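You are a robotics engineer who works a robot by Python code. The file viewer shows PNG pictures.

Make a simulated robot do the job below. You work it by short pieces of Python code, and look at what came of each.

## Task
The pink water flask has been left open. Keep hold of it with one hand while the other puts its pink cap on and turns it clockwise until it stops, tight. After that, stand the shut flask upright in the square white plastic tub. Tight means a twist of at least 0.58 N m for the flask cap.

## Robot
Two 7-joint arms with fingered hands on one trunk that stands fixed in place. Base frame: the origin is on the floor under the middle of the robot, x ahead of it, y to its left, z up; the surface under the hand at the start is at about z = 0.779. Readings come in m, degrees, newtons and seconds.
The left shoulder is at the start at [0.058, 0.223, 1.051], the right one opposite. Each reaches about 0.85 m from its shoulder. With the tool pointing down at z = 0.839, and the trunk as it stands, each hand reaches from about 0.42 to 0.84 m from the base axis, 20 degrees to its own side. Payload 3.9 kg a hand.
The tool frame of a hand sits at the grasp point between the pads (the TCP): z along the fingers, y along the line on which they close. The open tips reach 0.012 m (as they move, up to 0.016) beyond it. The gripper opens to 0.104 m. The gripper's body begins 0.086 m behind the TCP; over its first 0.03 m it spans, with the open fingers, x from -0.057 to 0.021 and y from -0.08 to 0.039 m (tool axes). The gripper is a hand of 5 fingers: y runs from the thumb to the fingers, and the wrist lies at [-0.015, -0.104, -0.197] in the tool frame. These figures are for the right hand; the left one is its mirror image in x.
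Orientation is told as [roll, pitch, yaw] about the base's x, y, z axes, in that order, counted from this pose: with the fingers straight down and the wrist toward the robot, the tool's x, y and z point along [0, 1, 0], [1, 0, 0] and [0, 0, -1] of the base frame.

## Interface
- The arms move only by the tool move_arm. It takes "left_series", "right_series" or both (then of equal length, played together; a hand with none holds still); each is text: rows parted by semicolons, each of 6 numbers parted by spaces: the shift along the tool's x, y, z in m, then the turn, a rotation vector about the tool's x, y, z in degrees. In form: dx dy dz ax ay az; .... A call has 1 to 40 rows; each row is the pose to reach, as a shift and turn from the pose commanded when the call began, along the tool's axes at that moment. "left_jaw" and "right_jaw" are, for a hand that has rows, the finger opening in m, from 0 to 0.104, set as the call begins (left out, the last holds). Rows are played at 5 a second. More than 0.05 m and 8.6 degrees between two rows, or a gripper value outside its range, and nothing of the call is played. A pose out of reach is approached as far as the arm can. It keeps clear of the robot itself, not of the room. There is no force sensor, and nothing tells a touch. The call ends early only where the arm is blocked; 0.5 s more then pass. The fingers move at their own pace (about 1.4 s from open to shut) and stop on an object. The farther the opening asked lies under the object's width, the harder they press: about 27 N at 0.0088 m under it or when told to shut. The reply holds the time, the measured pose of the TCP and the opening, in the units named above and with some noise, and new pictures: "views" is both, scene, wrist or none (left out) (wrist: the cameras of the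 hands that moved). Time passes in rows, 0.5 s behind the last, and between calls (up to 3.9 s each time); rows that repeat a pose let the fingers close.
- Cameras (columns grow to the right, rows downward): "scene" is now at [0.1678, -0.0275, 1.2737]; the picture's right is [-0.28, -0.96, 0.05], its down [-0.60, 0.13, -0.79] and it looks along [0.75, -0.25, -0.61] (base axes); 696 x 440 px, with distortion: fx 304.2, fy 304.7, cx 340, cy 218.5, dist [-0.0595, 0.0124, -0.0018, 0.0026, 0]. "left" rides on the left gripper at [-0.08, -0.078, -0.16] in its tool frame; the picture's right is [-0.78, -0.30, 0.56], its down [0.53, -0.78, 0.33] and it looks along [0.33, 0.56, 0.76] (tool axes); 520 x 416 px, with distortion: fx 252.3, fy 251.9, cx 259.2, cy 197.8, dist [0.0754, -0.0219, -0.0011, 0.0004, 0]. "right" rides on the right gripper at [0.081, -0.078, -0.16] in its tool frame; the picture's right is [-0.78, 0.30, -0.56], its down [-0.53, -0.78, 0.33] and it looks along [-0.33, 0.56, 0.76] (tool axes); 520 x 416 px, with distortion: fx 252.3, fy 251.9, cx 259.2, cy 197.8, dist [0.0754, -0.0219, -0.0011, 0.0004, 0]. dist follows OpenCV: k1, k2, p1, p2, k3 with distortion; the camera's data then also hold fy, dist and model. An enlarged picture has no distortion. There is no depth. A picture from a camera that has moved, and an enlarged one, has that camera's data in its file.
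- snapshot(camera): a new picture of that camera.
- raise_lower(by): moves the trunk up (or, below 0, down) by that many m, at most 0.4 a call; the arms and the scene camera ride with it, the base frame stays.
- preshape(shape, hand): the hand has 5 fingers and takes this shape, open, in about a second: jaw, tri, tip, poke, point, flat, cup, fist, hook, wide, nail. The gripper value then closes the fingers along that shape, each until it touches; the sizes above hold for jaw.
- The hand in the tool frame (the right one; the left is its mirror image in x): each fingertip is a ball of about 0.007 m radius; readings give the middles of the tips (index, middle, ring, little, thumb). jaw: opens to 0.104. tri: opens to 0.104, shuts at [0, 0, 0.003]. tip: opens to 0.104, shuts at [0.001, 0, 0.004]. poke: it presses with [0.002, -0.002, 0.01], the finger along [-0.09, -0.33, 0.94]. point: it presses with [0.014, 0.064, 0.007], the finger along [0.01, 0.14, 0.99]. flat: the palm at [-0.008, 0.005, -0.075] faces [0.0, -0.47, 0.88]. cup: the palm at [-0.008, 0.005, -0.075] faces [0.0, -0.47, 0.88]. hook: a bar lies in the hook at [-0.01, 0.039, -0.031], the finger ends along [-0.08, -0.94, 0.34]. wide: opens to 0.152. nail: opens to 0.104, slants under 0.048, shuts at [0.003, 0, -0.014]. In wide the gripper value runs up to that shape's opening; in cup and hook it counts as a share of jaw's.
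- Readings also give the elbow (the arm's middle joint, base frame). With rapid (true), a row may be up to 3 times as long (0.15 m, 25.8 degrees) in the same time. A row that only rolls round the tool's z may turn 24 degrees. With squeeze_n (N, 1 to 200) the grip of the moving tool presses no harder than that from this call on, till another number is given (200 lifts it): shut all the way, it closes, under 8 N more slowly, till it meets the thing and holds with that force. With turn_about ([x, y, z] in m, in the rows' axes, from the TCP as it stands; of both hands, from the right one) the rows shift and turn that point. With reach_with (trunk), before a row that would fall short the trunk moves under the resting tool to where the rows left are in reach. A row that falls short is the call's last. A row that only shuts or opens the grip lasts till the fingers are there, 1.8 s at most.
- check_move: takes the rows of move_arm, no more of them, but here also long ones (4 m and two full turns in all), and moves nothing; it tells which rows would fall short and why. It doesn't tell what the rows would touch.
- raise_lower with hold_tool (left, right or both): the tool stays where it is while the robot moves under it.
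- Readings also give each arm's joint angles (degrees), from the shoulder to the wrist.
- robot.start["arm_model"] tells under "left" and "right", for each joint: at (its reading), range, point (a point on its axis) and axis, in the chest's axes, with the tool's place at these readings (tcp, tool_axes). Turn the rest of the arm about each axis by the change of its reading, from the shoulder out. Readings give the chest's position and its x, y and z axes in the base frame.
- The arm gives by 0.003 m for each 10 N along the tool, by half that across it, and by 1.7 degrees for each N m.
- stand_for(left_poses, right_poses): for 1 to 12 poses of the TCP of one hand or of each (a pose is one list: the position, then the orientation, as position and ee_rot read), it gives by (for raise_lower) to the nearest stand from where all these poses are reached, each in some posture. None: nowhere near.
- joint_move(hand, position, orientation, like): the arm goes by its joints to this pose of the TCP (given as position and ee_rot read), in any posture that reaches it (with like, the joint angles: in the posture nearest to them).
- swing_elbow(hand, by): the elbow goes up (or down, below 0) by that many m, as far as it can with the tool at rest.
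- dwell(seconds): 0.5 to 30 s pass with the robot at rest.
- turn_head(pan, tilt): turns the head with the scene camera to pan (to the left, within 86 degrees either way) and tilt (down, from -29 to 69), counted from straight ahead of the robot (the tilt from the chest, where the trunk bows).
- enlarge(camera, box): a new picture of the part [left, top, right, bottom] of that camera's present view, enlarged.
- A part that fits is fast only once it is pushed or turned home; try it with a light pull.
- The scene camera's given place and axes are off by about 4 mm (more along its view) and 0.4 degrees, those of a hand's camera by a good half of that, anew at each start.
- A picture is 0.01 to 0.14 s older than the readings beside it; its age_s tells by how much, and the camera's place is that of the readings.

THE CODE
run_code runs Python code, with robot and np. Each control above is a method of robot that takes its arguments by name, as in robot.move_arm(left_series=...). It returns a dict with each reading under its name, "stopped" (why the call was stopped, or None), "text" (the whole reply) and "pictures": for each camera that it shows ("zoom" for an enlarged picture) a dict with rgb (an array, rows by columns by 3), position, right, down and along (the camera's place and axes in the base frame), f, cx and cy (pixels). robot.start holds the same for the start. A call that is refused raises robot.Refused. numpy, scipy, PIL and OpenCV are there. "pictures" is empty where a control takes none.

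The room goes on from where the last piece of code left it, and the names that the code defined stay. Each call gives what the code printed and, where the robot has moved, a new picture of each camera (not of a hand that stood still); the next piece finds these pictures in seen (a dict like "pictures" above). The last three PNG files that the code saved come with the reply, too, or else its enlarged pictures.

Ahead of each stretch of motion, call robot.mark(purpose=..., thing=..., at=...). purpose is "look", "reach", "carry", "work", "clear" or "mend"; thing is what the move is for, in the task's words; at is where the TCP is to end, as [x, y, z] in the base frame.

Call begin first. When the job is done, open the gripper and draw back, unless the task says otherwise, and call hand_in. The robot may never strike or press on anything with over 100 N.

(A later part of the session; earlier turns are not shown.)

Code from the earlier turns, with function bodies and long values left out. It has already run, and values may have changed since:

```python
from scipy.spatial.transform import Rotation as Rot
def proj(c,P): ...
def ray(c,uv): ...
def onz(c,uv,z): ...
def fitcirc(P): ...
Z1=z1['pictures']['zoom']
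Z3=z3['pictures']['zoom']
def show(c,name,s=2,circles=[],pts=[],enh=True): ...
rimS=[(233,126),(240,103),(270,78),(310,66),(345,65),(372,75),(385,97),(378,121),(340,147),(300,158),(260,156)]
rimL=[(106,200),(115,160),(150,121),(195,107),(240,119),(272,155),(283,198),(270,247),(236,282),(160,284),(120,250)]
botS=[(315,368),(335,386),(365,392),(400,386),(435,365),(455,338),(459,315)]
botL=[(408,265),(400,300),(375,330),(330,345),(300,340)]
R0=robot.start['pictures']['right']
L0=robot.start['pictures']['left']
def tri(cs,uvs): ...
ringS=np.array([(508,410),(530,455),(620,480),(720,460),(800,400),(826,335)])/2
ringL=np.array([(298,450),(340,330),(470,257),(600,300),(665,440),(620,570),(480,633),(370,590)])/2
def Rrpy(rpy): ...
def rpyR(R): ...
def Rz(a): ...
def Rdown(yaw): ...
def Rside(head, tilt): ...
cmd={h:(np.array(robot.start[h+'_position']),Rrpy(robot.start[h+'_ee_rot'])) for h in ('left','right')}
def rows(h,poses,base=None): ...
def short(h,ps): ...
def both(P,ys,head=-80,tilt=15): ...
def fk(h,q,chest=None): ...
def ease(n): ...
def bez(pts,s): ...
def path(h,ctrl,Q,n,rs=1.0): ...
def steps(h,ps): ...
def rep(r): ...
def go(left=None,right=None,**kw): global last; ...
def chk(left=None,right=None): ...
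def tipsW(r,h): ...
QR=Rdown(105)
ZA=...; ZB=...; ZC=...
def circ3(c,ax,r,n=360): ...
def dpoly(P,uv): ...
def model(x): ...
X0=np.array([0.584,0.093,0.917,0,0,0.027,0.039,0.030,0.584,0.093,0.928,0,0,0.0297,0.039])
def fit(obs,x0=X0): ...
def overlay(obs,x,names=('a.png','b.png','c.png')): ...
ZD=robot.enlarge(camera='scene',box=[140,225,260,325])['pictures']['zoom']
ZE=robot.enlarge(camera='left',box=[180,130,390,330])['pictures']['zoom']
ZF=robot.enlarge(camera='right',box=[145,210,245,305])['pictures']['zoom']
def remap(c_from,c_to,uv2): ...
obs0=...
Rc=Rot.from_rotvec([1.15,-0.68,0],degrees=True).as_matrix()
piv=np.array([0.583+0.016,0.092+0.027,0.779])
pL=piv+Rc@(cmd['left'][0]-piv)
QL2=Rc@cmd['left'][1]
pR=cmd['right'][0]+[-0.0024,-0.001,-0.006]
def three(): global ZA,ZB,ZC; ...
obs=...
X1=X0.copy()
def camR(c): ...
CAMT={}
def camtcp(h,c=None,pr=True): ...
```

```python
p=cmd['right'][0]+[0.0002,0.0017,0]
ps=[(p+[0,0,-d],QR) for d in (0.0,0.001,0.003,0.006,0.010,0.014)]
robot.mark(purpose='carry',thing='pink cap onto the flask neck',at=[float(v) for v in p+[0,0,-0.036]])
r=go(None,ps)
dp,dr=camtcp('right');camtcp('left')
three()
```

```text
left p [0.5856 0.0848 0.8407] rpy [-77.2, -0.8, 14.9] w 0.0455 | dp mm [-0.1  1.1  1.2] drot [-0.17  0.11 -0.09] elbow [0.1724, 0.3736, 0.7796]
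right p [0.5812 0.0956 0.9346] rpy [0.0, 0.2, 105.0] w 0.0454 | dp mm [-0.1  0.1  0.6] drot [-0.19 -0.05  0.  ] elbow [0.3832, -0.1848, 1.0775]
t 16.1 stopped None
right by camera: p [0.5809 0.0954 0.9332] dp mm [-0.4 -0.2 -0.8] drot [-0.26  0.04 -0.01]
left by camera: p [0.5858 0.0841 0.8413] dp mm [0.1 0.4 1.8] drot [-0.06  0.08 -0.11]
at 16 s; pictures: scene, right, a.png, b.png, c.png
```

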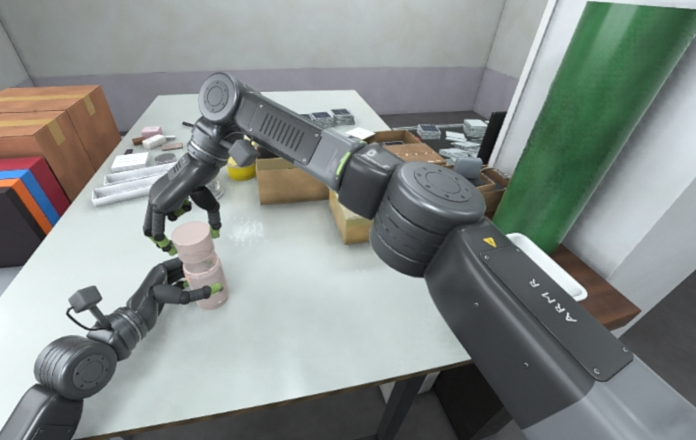

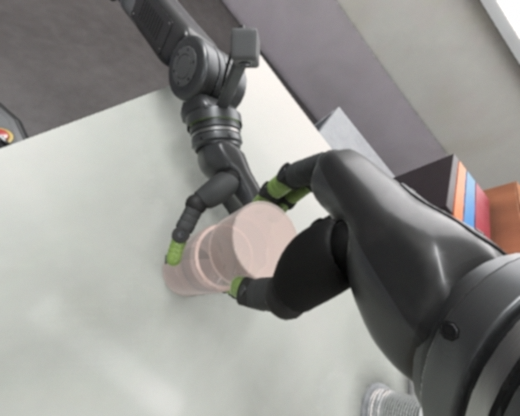

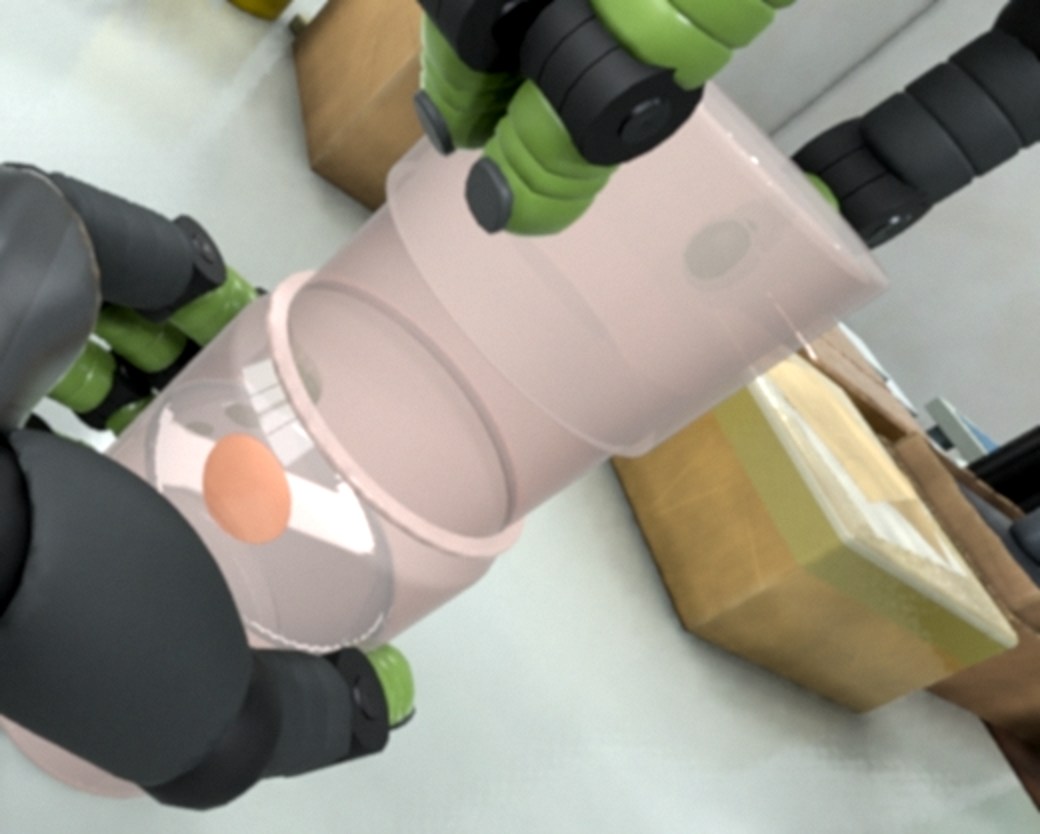

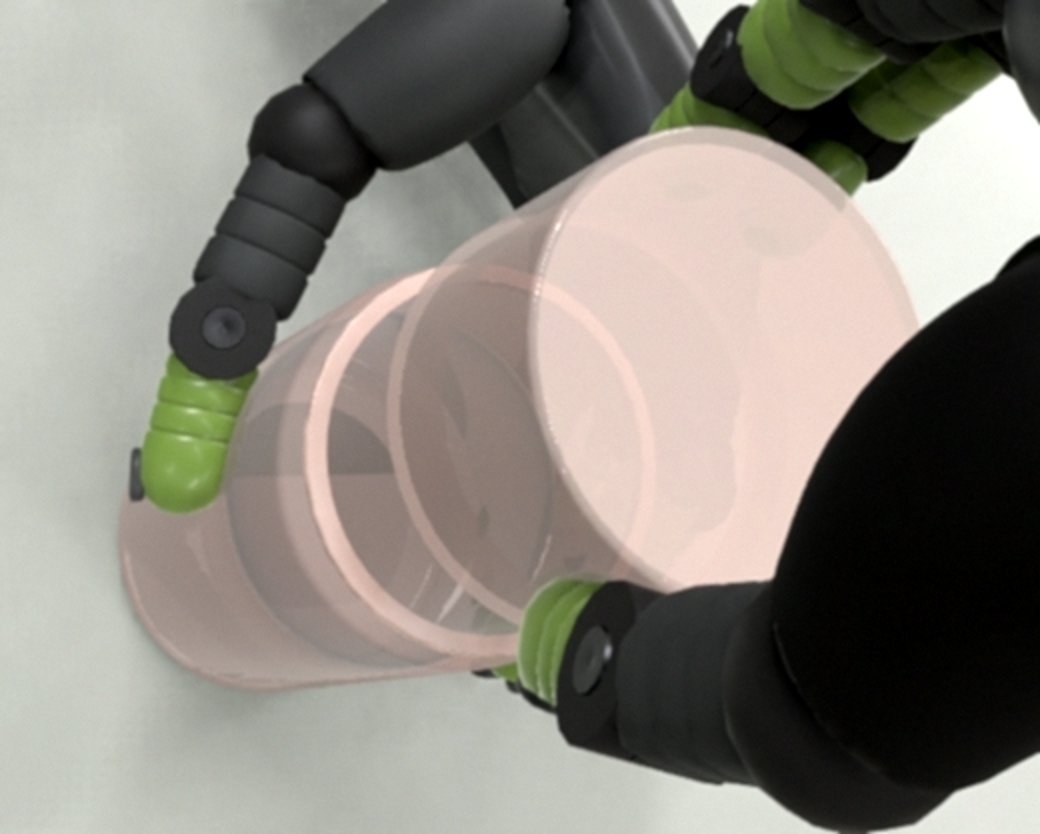

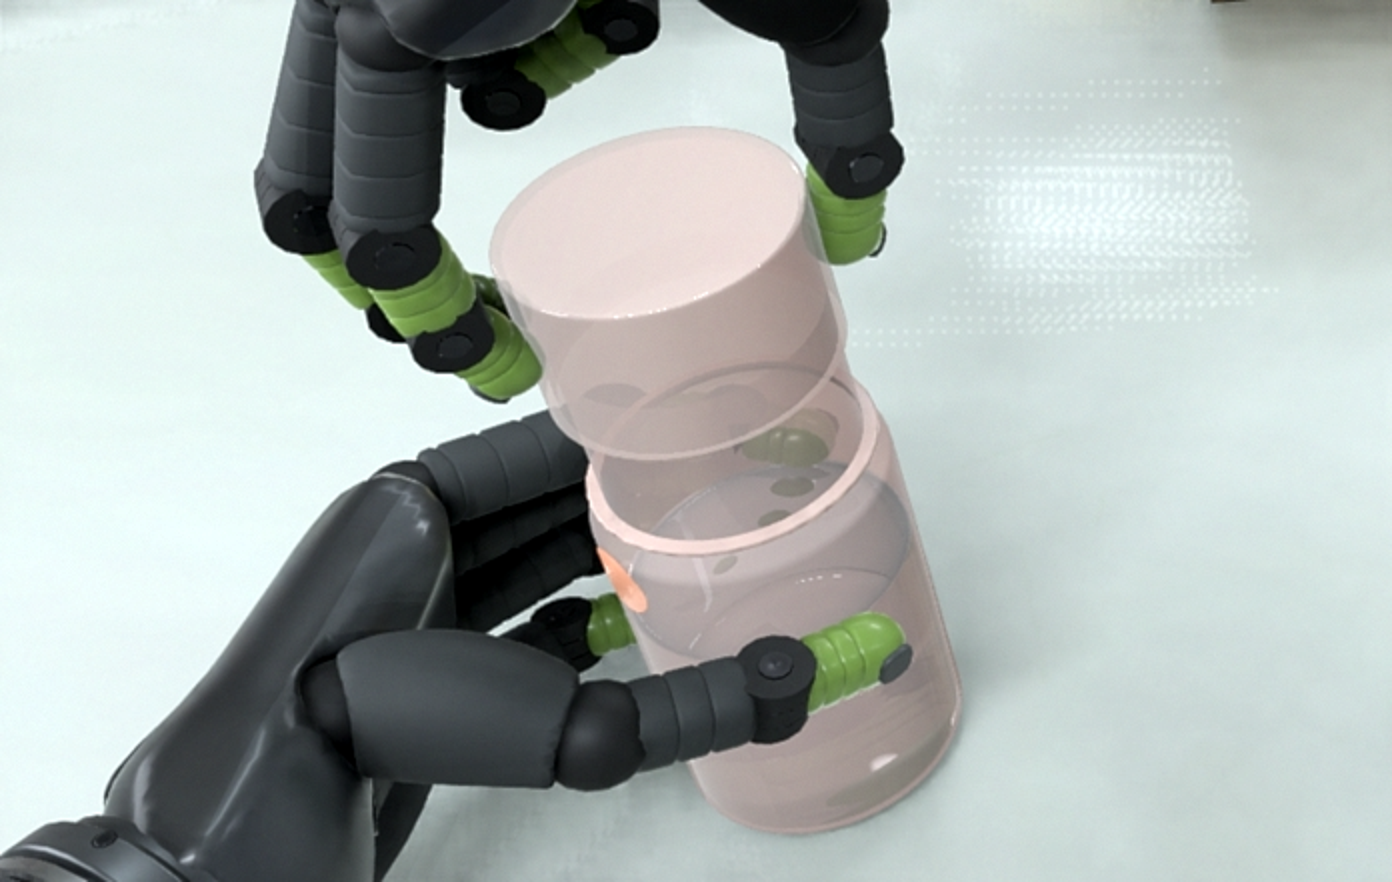

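```python
p=cmd['right'][0].copy()
r=go(None,path('right',[p+[0,0,-0.019]],QR,5))
dp,dr=camtcp('right')
for i in range(3):
    if dp[2]>0.4: break
    p=cmd['right'][0].copy()
    r=go(None,[(p+[0,0,-0.002],QR),(p+[0,0,-0.004],QR)])
    dp,dr=camtcp('right')
camtcp('left');print(r['right_fingertips'])
three()
```

```text
left p [0.5855 0.085  0.8409] rpy [-77.2, -0.8, 14.9] w 0.0451 | dp mm [-0.2  1.3  1.4] drot [-0.17  0.11 -0.09] elbow [0.1682, 0.3719, 0.782]
right p [0.5814 0.0948 0.9144] rpy [0.0, 0.2, 105.1] w 0.0457 | dp mm [ 0.1 -0.7 -0.6] drot [-0.19 -0.05  0.1 ] elbow [0.3829, -0.1858, 1.0739]
t 17.7 stopped None
right by camera: p [0.579  0.0964 0.9142] dp mm [-2.3  0.9 -0.8] drot [-0.28  0.06  0.1 ]
left p [0.5854 0.085  0.8408] rpy [-77.2, -0.8, 14.9] w 0.0451 | dp mm [-0.3  1.3  1.3] drot [-0.17  0.11 -0.09] elbow [0.1696, 0.3743, 0.7828]
right p [0.5805 0.0952 0.9106] rpy [0.0, 0.1, 105.0] w 0.0451 | dp mm [-0.8 -0.3 -0.4] drot [-0.1  -0.03 -0.  ] elbow [0.3833, -0.1889, 1.0751]
t 18.5 stopped None
right by camera: p [0.581  0.0946 0.9107] dp mm [-0.3 -0.9 -0.3] drot [-0.19  0.02  0.13]
left p [0.5853 0.085  0.8408] rpy [-77.2, -0.8, 14.9] w 0.0451 | dp mm [-0.4  1.3  1.3] drot [-0.17  0.11 -0.09] elbow [0.171, 0.372, 0.7828]
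right p [0.5803 0.0954 0.9102] rpy [-0.1, 0.0, 105.0] w 0.0451 | dp mm [-1.  -0.1  3.2] drot [ 0.03 -0.1  -0.  ] elbow [0.3839, -0.1886, 1.0713]
t 19.0 stopped None
right by camera: p [0.5805 0.0952 0.9114] dp mm [-0.8 -0.4  4.4] drot [-0.05  0.02 -0.01]
left by camera: p [0.5855 0.0842 0.8414] dp mm [-0.2  0.5  1.9] drot [-0.04  0.08 -0.11]
[[0.0082, 0.0317, 0.004], [-0.0088, 0.0324, 0.0047], [-0.0247, -0.0053, -0.0645], [-0.0365, -0.0054, -0.0698], [-0.0009, -0.0341, 0.0025]]
at 19 s; pictures: scene, right, a.png, b.png, c.png
```

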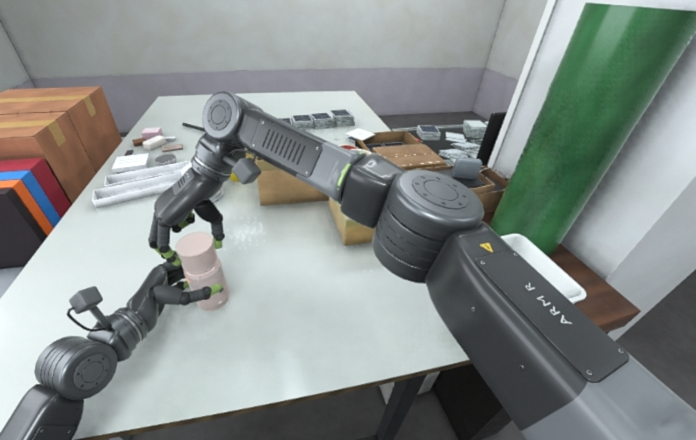

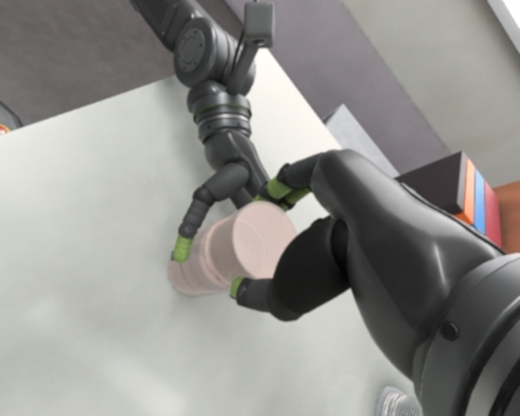

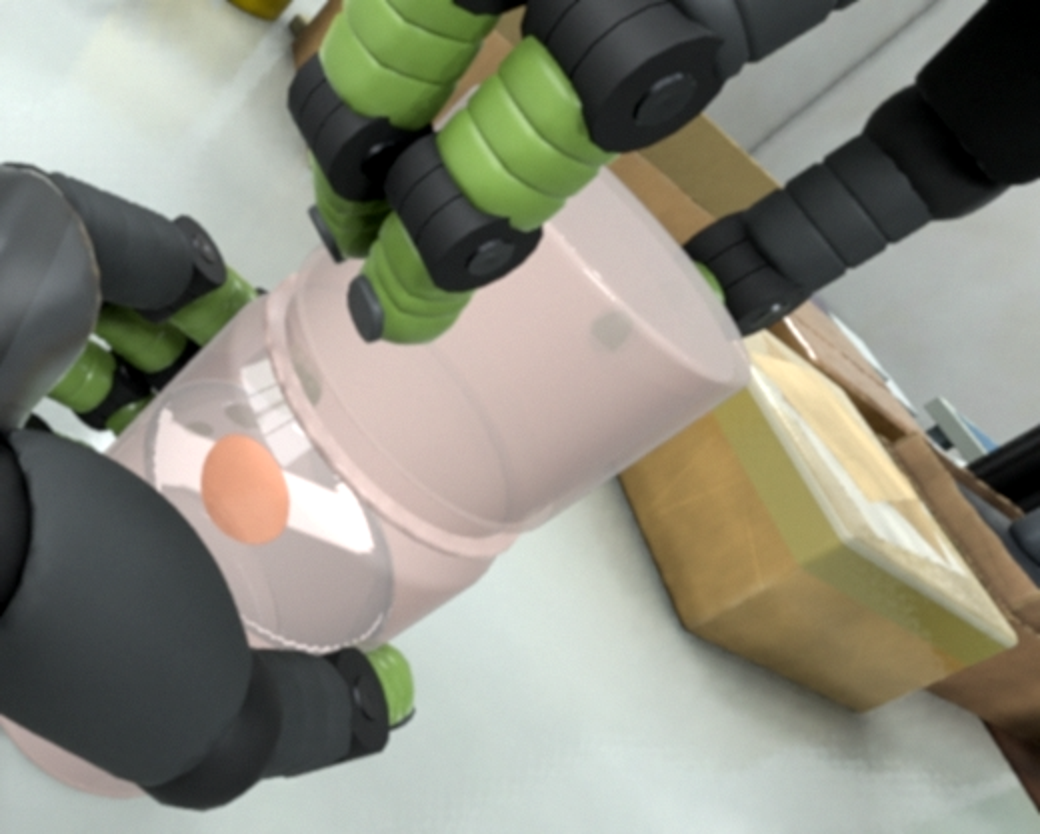

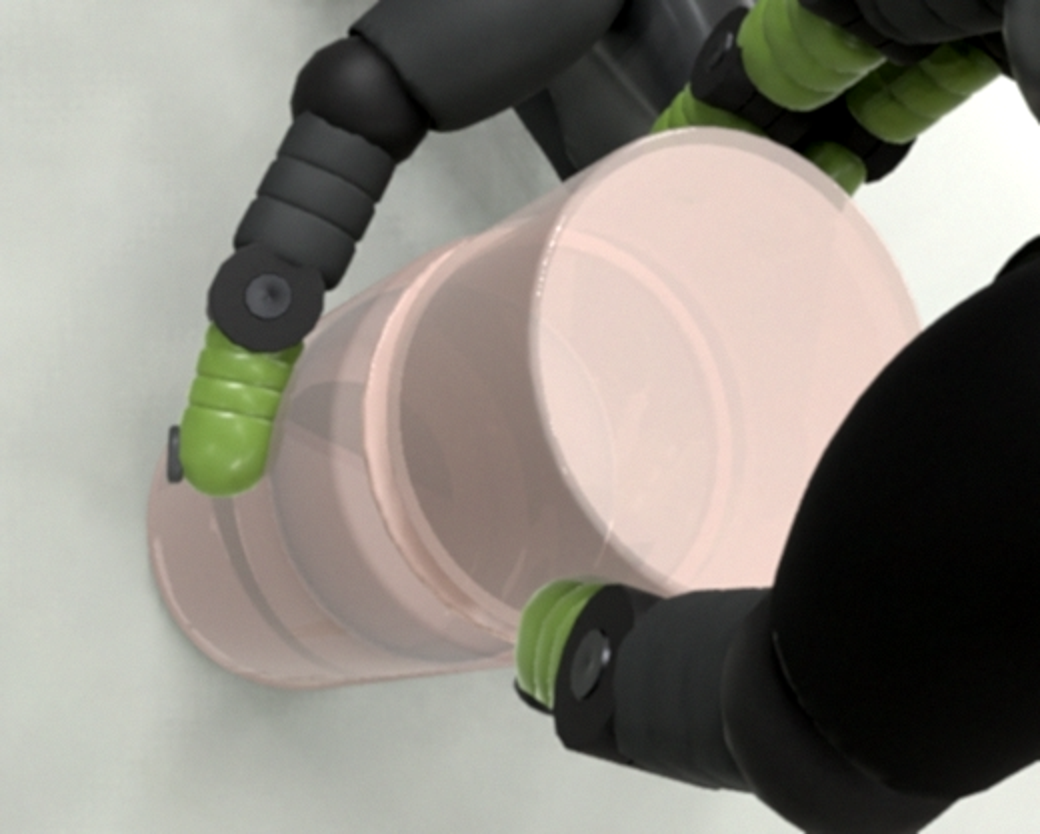

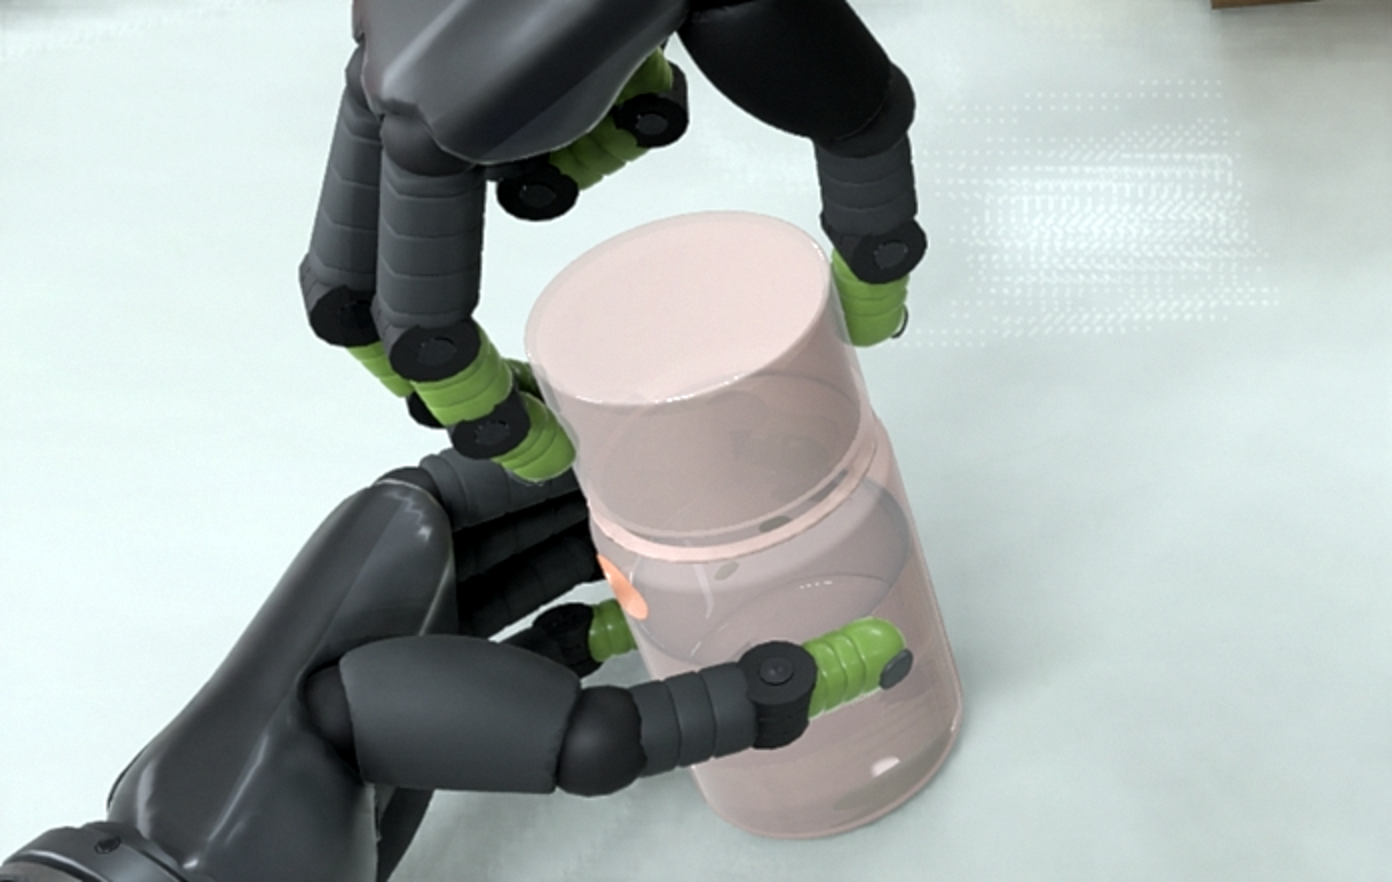

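```python
def roll(deg,n):
    p,Q=cmd['right']
    return [(p.copy(),Q@Rz(deg*s)) for s in ease(n)]
ps=roll(155,16)
if chk(None,ps):
    robot.mark(purpose='work',thing='pink cap: turn clockwise',at=[float(v) for v in cmd['right'][0]])
    r=go(None,ps)
    camtcp('right');camtcp('left');print(r['right_fingertips'],r['right_joint angles'])
    three()
```

```text
R steps (np.float64(0.0), np.float64(12.916666666666677))
every row is in reach
left p [0.5854 0.0852 0.8409] rpy [-77.2, -0.7, 14.8] w 0.0449 | dp mm [-0.3  1.5  1.4] drot [-0.2   0.21 -0.19] elbow [0.1717, 0.3742, 0.7807]
right p [0.5812 0.0924 0.9087] rpy [0.1, -0.4, -49.9] w 0.0459 | dp mm [-0.1 -3.1  1.7] drot [-0.24 -0.33  0.1 ] elbow [0.3618, -0.1072, 1.1045]
t 22.6 stopped None
right by camera: p [0.5815 0.094  0.9092] dp mm [ 0.2 -1.5  2.2] drot [-0.05 -0.34  0.16]
left by camera: p [0.5841 0.086  0.8419] dp mm [-1.6  2.3  2.4] drot [-0.08  0.11 -0.1 ]
[[0.0082, 0.0317, 0.004], [-0.0088, 0.0318, 0.0032], [-0.0247, -0.0053, -0.0645], [-0.0365, -0.0054, -0.0698], [0.0002, -0.035, 0.0031]] [110.7, -17.3, -96.1, 49.6, 69.6, -105.1, 111.7]
at 23 s; pictures: scene, right, a.png, b.png, c.png
```

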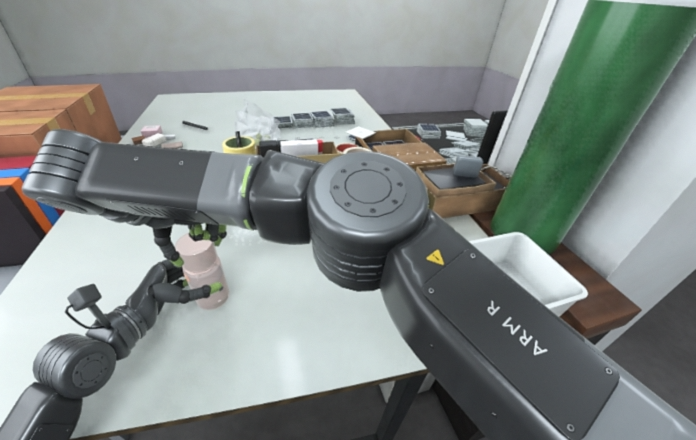

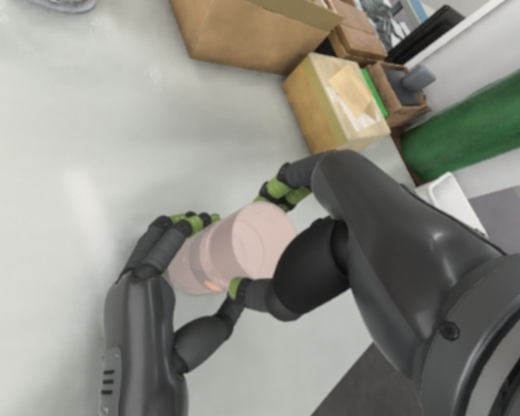

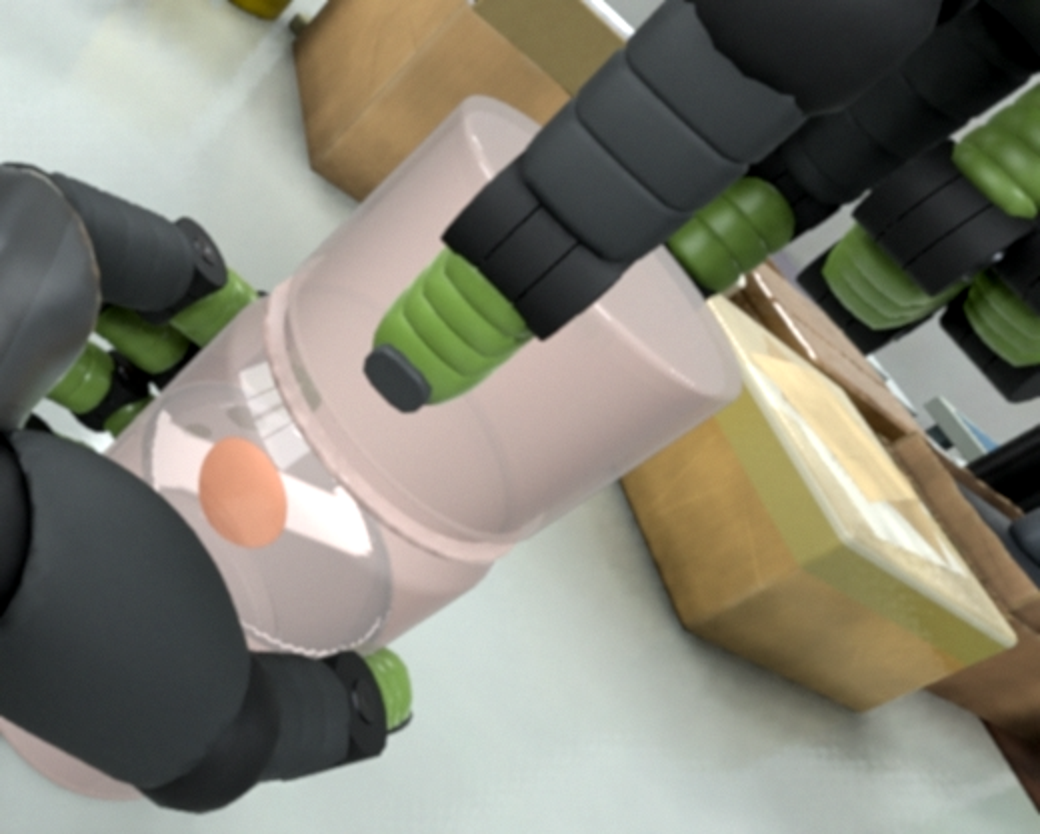

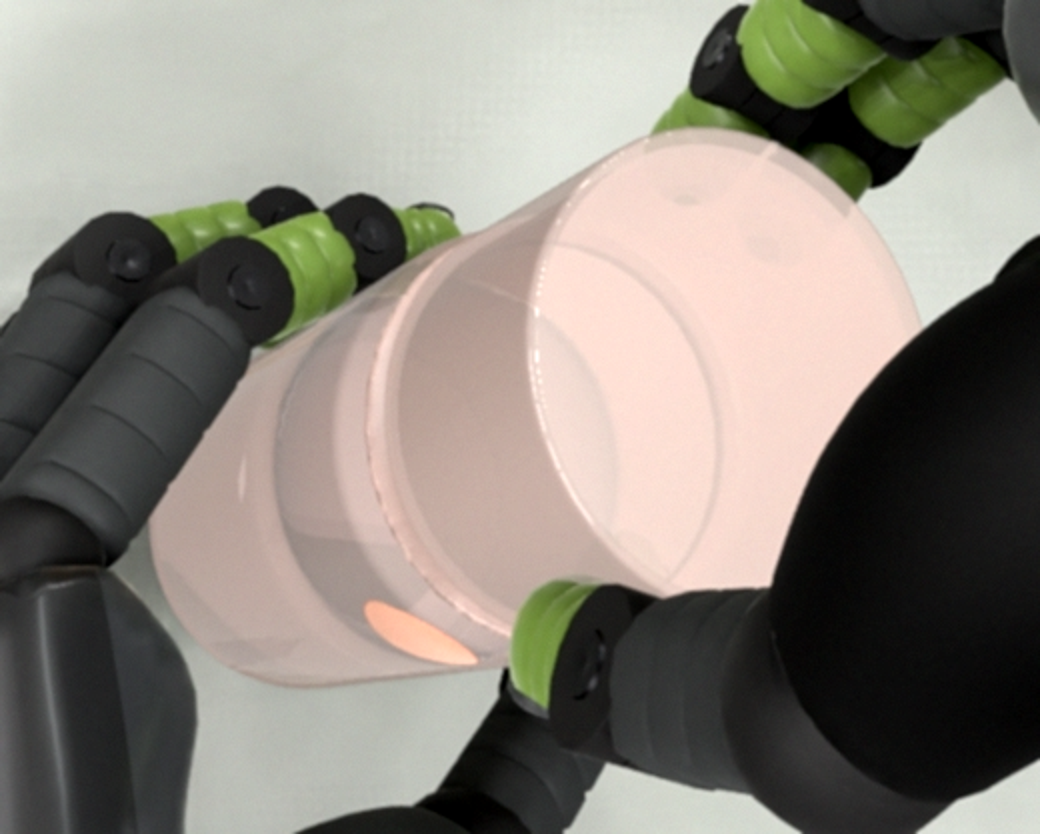

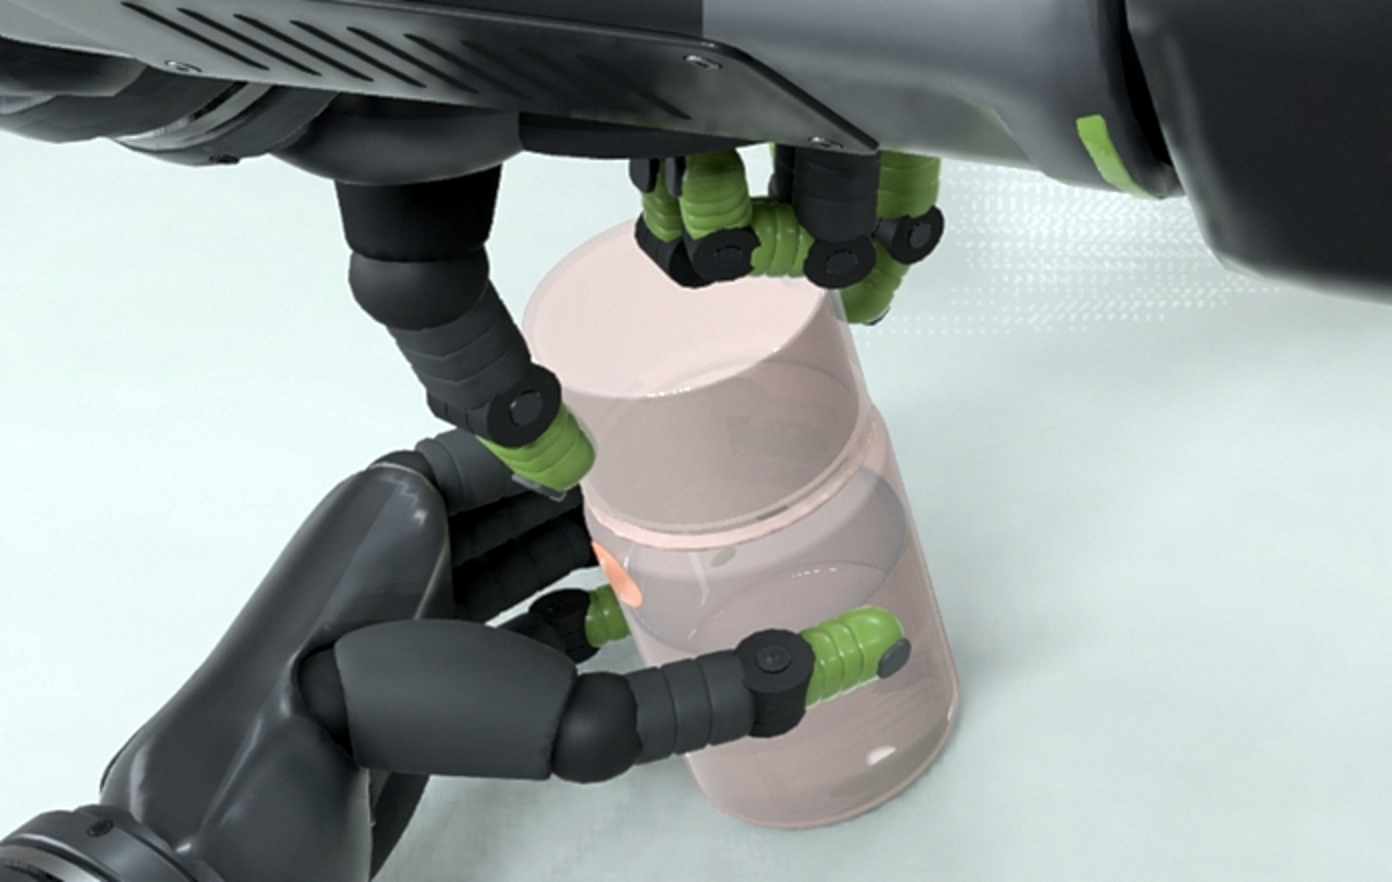

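```python
robot.mark(purpose='work',thing='pink cap: grip anew for the next turn',at=[float(v) for v in cmd['right'][0]])
ps=roll(-160,12)
if chk(None,ps):
    r=go(None,[cmd['right']],right_jaw=0.078)
    print(r['right_fingertips'])
    if r['right_grip_width']>0.07:
        r=go(None,ps)
        r=go(None,[cmd['right']],right_jaw=0.0)
        print(r['right_fingertips'])
        camtcp('right');camtcp('left')
        three()
```

```text
R steps (np.float64(0.0), np.float64(17.777777777777793))
every row is in reach
left p [0.5857 0.0851 0.8409] rpy [-77.1, -0.8, 14.9] w 0.0448 | dp mm [-0.   1.4  1.4] drot [-0.07  0.14 -0.09] elbow [0.1734, 0.3734, 0.7806]
right p [0.5802 0.095  0.9064] rpy [0.0, -0.3, -50.1] w 0.0772 | dp mm [-1.1 -0.5 -0.6] drot [-0.23 -0.19 -0.1 ] elbow [0.3591, -0.1069, 1.1042]
t 24.3 stopped None
[[0.0081, 0.0458, 0.0045], [-0.0095, 0.0461, 0.0042], [-0.0248, -0.0069, -0.0548], [-0.0361, -0.0079, -0.0621], [0.0, -0.0473, 0.0027]]
left p [0.5858 0.085  0.8407] rpy [-77.1, -0.8, 15.0] w 0.0447 | dp mm [0.1 1.3 1.2] drot [-0.07  0.14  0.01] elbow [0.1712, 0.3752, 0.7832]
right p [0.5801 0.0936 0.907 ] rpy [-0.1, 0.1, 109.9] w 0.0771 | dp mm [-1.2 -1.9  0. ] drot [-0.06 -0.13 -0.1 ] elbow [0.3796, -0.172, 1.0684]
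t 27.1 stopped None
left p [0.5858 0.0852 0.8407] rpy [-77.1, -0.9, 15.0] w 0.0447 | dp mm [0.1 1.5 1.2] drot [-0.05  0.04  0.01] elbow [0.1733, 0.3742, 0.7856]
right p [0.5804 0.0933 0.9067] rpy [0.0, 0.3, 109.7] w 0.0472 | dp mm [-0.9 -2.2 -0.3] drot [-0.28 -0.1  -0.3 ] elbow [0.3796, -0.172, 1.0684]
t 28.9 stopped None
[[0.0086, 0.0329, 0.0046], [-0.0091, 0.0332, 0.0044], [-0.0249, -0.0082, -0.0596], [-0.0361, -0.0084, -0.0658], [0.0005, -0.0328, 0.0026]]
right by camera: p [0.5817 0.0946 0.9071] dp mm [ 0.4 -0.9  0.1] drot [-0.26 -0.02 -0.2 ]
left by camera: p [0.5845 0.0849 0.8409] dp mm [-1.2  1.2  1.4] drot [-0.04  0.1   0.06]
at 29 s; pictures: scene, right, a.png, b.png, c.png
```

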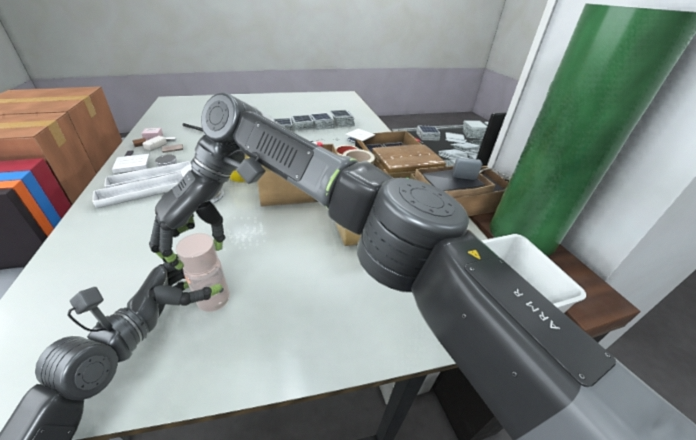

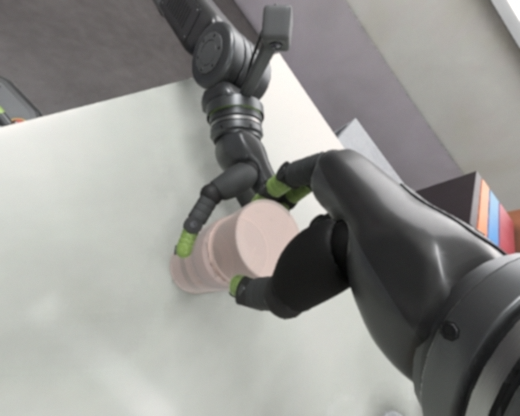

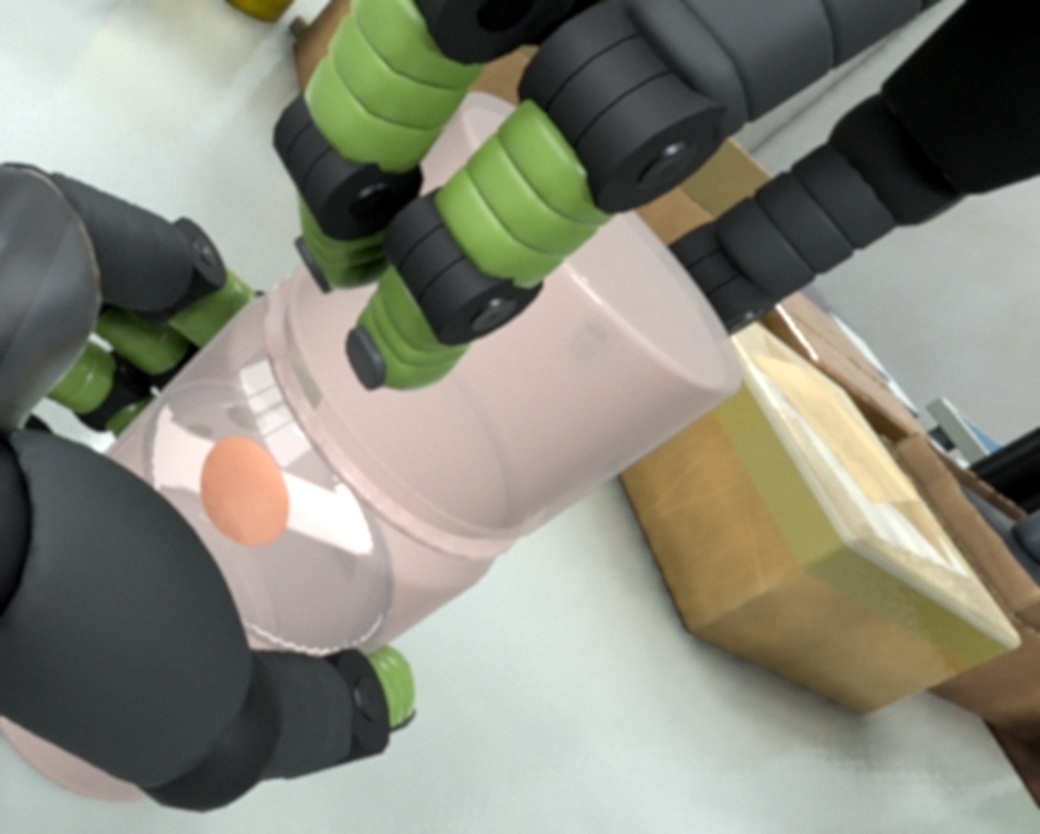

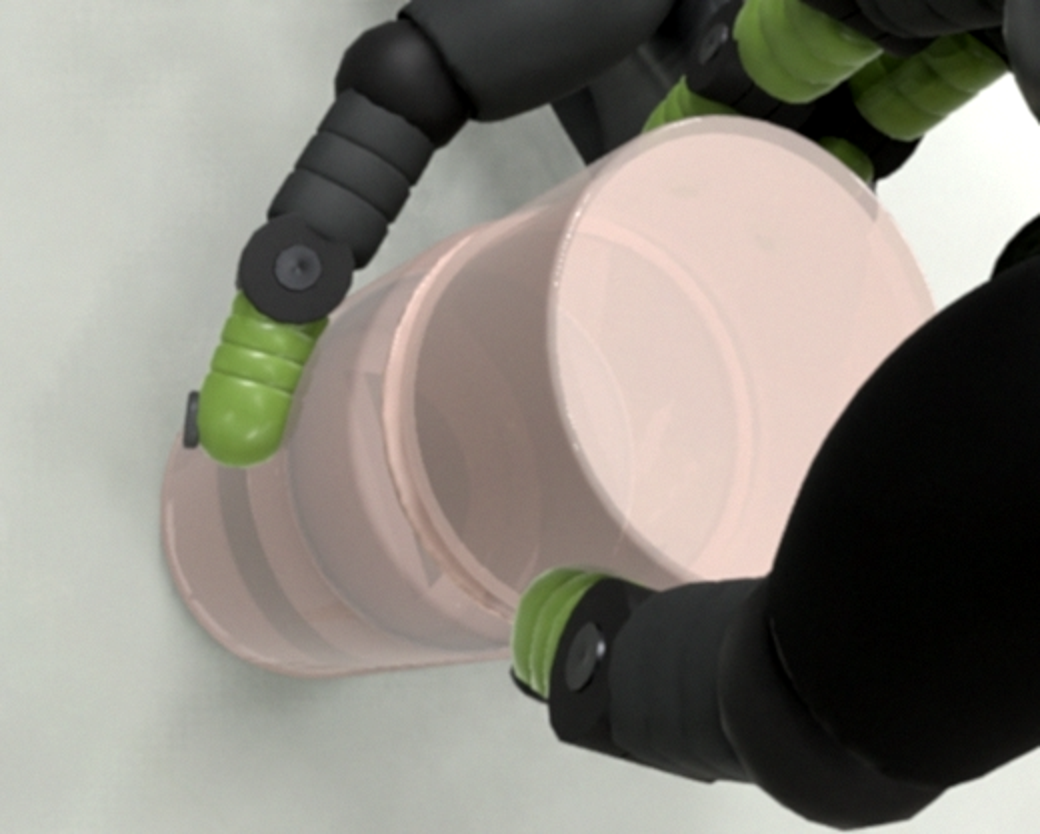

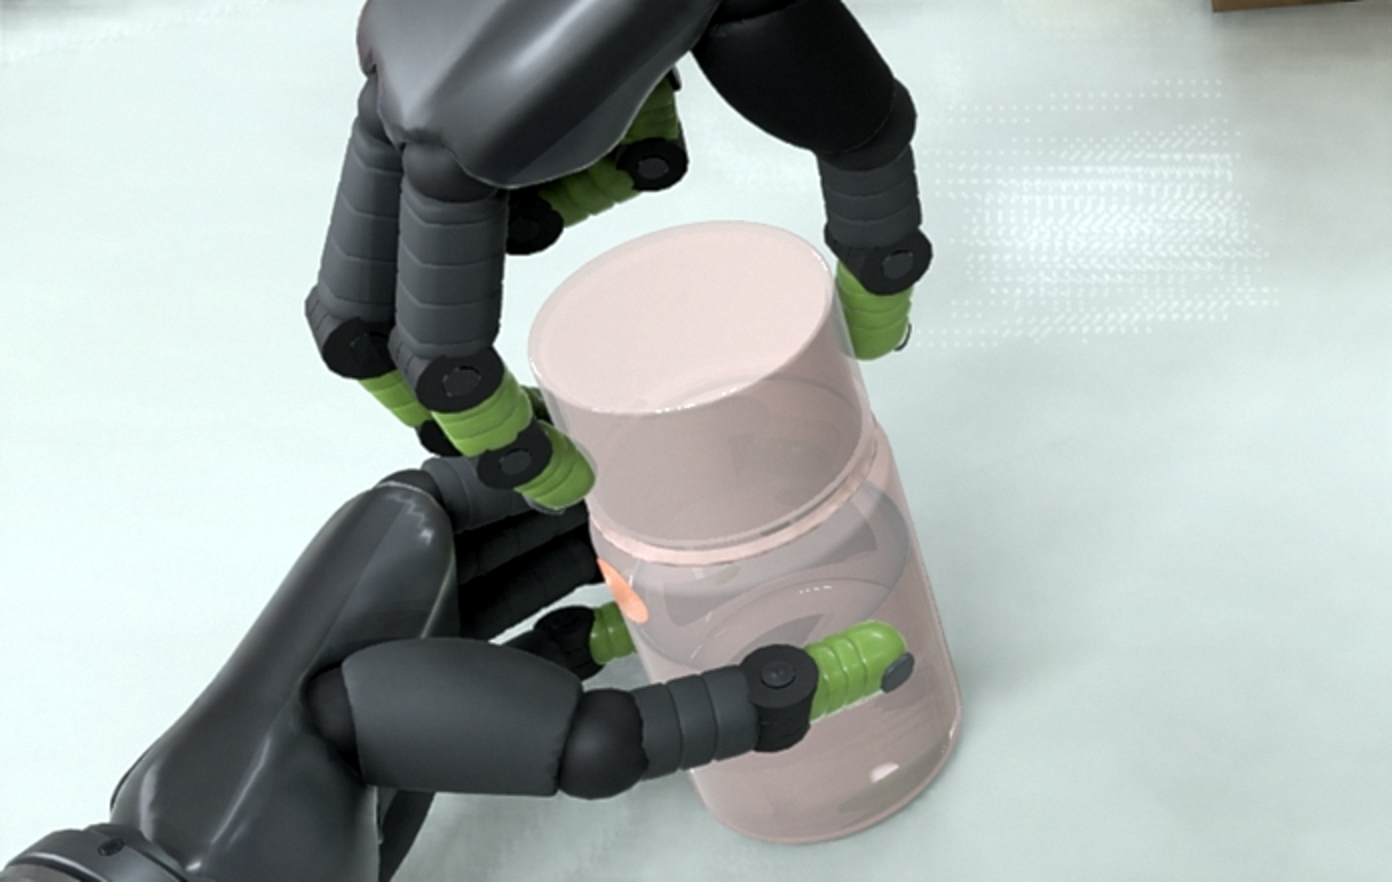

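```python
def screw(deg,n,pitch=0.0036,lin=False):
    p,Q=cmd['right'];ss=np.arange(1,n+1)/n if lin else ease(n)
    return [(p+[0,0,-pitch*deg*s/360],Q@Rz(deg*s)) for s in ss]
def dot():
    c=robot.snapshot(camera='left')['pictures']['left'];a=c['rgb'].astype(int)
    m=(a[...,0]-a[...,2]>70)&(a[...,0]-a[...,1]>45);m[:200]=0;m[290:]=0;m[:,:200]=0;m[:,310:]=0
    ys,xs=np.nonzero(m);return (round(xs.mean(),1),round(ys.mean(),1),len(xs)) if len(xs) else None
def lag(r):
    return Rot.from_matrix(Rrpy(r['right_ee_rot'])@cmd['right'][1].T).as_rotvec(degrees=True)[2]
print('dot',dot())
total=155
robot.mark(purpose='work',thing='pink cap: turn clockwise',at=[float(v) for v in cmd['right'][0]])
for deg,n,lin in ((104,13,True),(28,4,True),(28,4,True)):
    r=go(None,screw(deg,n,lin=lin));total+=deg
    print('total',total,'lag',lag(r),'dot',dot(),r['right_fingertips'])
    if lag(r)>0.55: break
camtcp('right');camtcp('left')
three()
```

```text
dot (np.float64(250.4), np.float64(237.6), 354)
left p [0.5839 0.0832 0.8416] rpy [-77.2, -0.9, 14.4] w 0.0443 | dp mm [-1.8 -0.5  2.1] drot [-0.14  0.02 -0.59] elbow [0.1738, 0.3756, 0.785]
right p [0.5799 0.0955 0.9056] rpy [0.0, -0.1, 6.3] w 0.045 | dp mm [-1.4 -0.  -0.4] drot [ 0.01 -0.1   0.3 ] elbow [0.3643, -0.2109, 1.1575]
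t 31.9 stopped None
total 259 lag 0.2999999238455817 dot (np.float64(249.5), np.float64(236.4), 384) [[0.01, 0.0315, 0.0038], [-0.0082, 0.0336, 0.0043], [-0.0255, -0.0044, -0.0663], [-0.0371, -0.0066, -0.0714], [-0.0039, -0.0327, 0.0029]]
left p [0.5845 0.0798 0.8407] rpy [-76.9, -1.2, 13.6] w 0.041 | dp mm [-1.2 -3.9  1.2] drot [ 0.22 -0.2  -1.39] elbow [0.1745, 0.3783, 0.7825]
right p [0.5795 0.098  0.9073] rpy [0.3, 0.0, -20.4] w 0.0443 | dp mm [-1.8  2.5  1.6] drot [ 0.28 -0.11  1.6 ] elbow [0.374, -0.1652, 1.1266]
t 33.2 stopped None
total 287 lag 1.5999963444942786 dot (np.float64(235.6), np.float64(219.6), 302) [[0.011, 0.0309, 0.0037], [-0.0077, 0.0329, 0.0038], [-0.0255, -0.0044, -0.0663], [-0.0371, -0.0066, -0.0714], [-0.0033, -0.0346, 0.0036]]
right by camera: p [0.5792 0.097  0.905 ] dp mm [-2.1  1.4 -0.7] drot [ 0.46 -0.12  1.46]
left by camera: p [0.5843 0.0796 0.842 ] dp mm [-1.4 -4.1  2.6] drot [ 0.11 -0.28 -1.41]
at 33 s; pictures: scene, right, left, a.png, b.png, c.png
```

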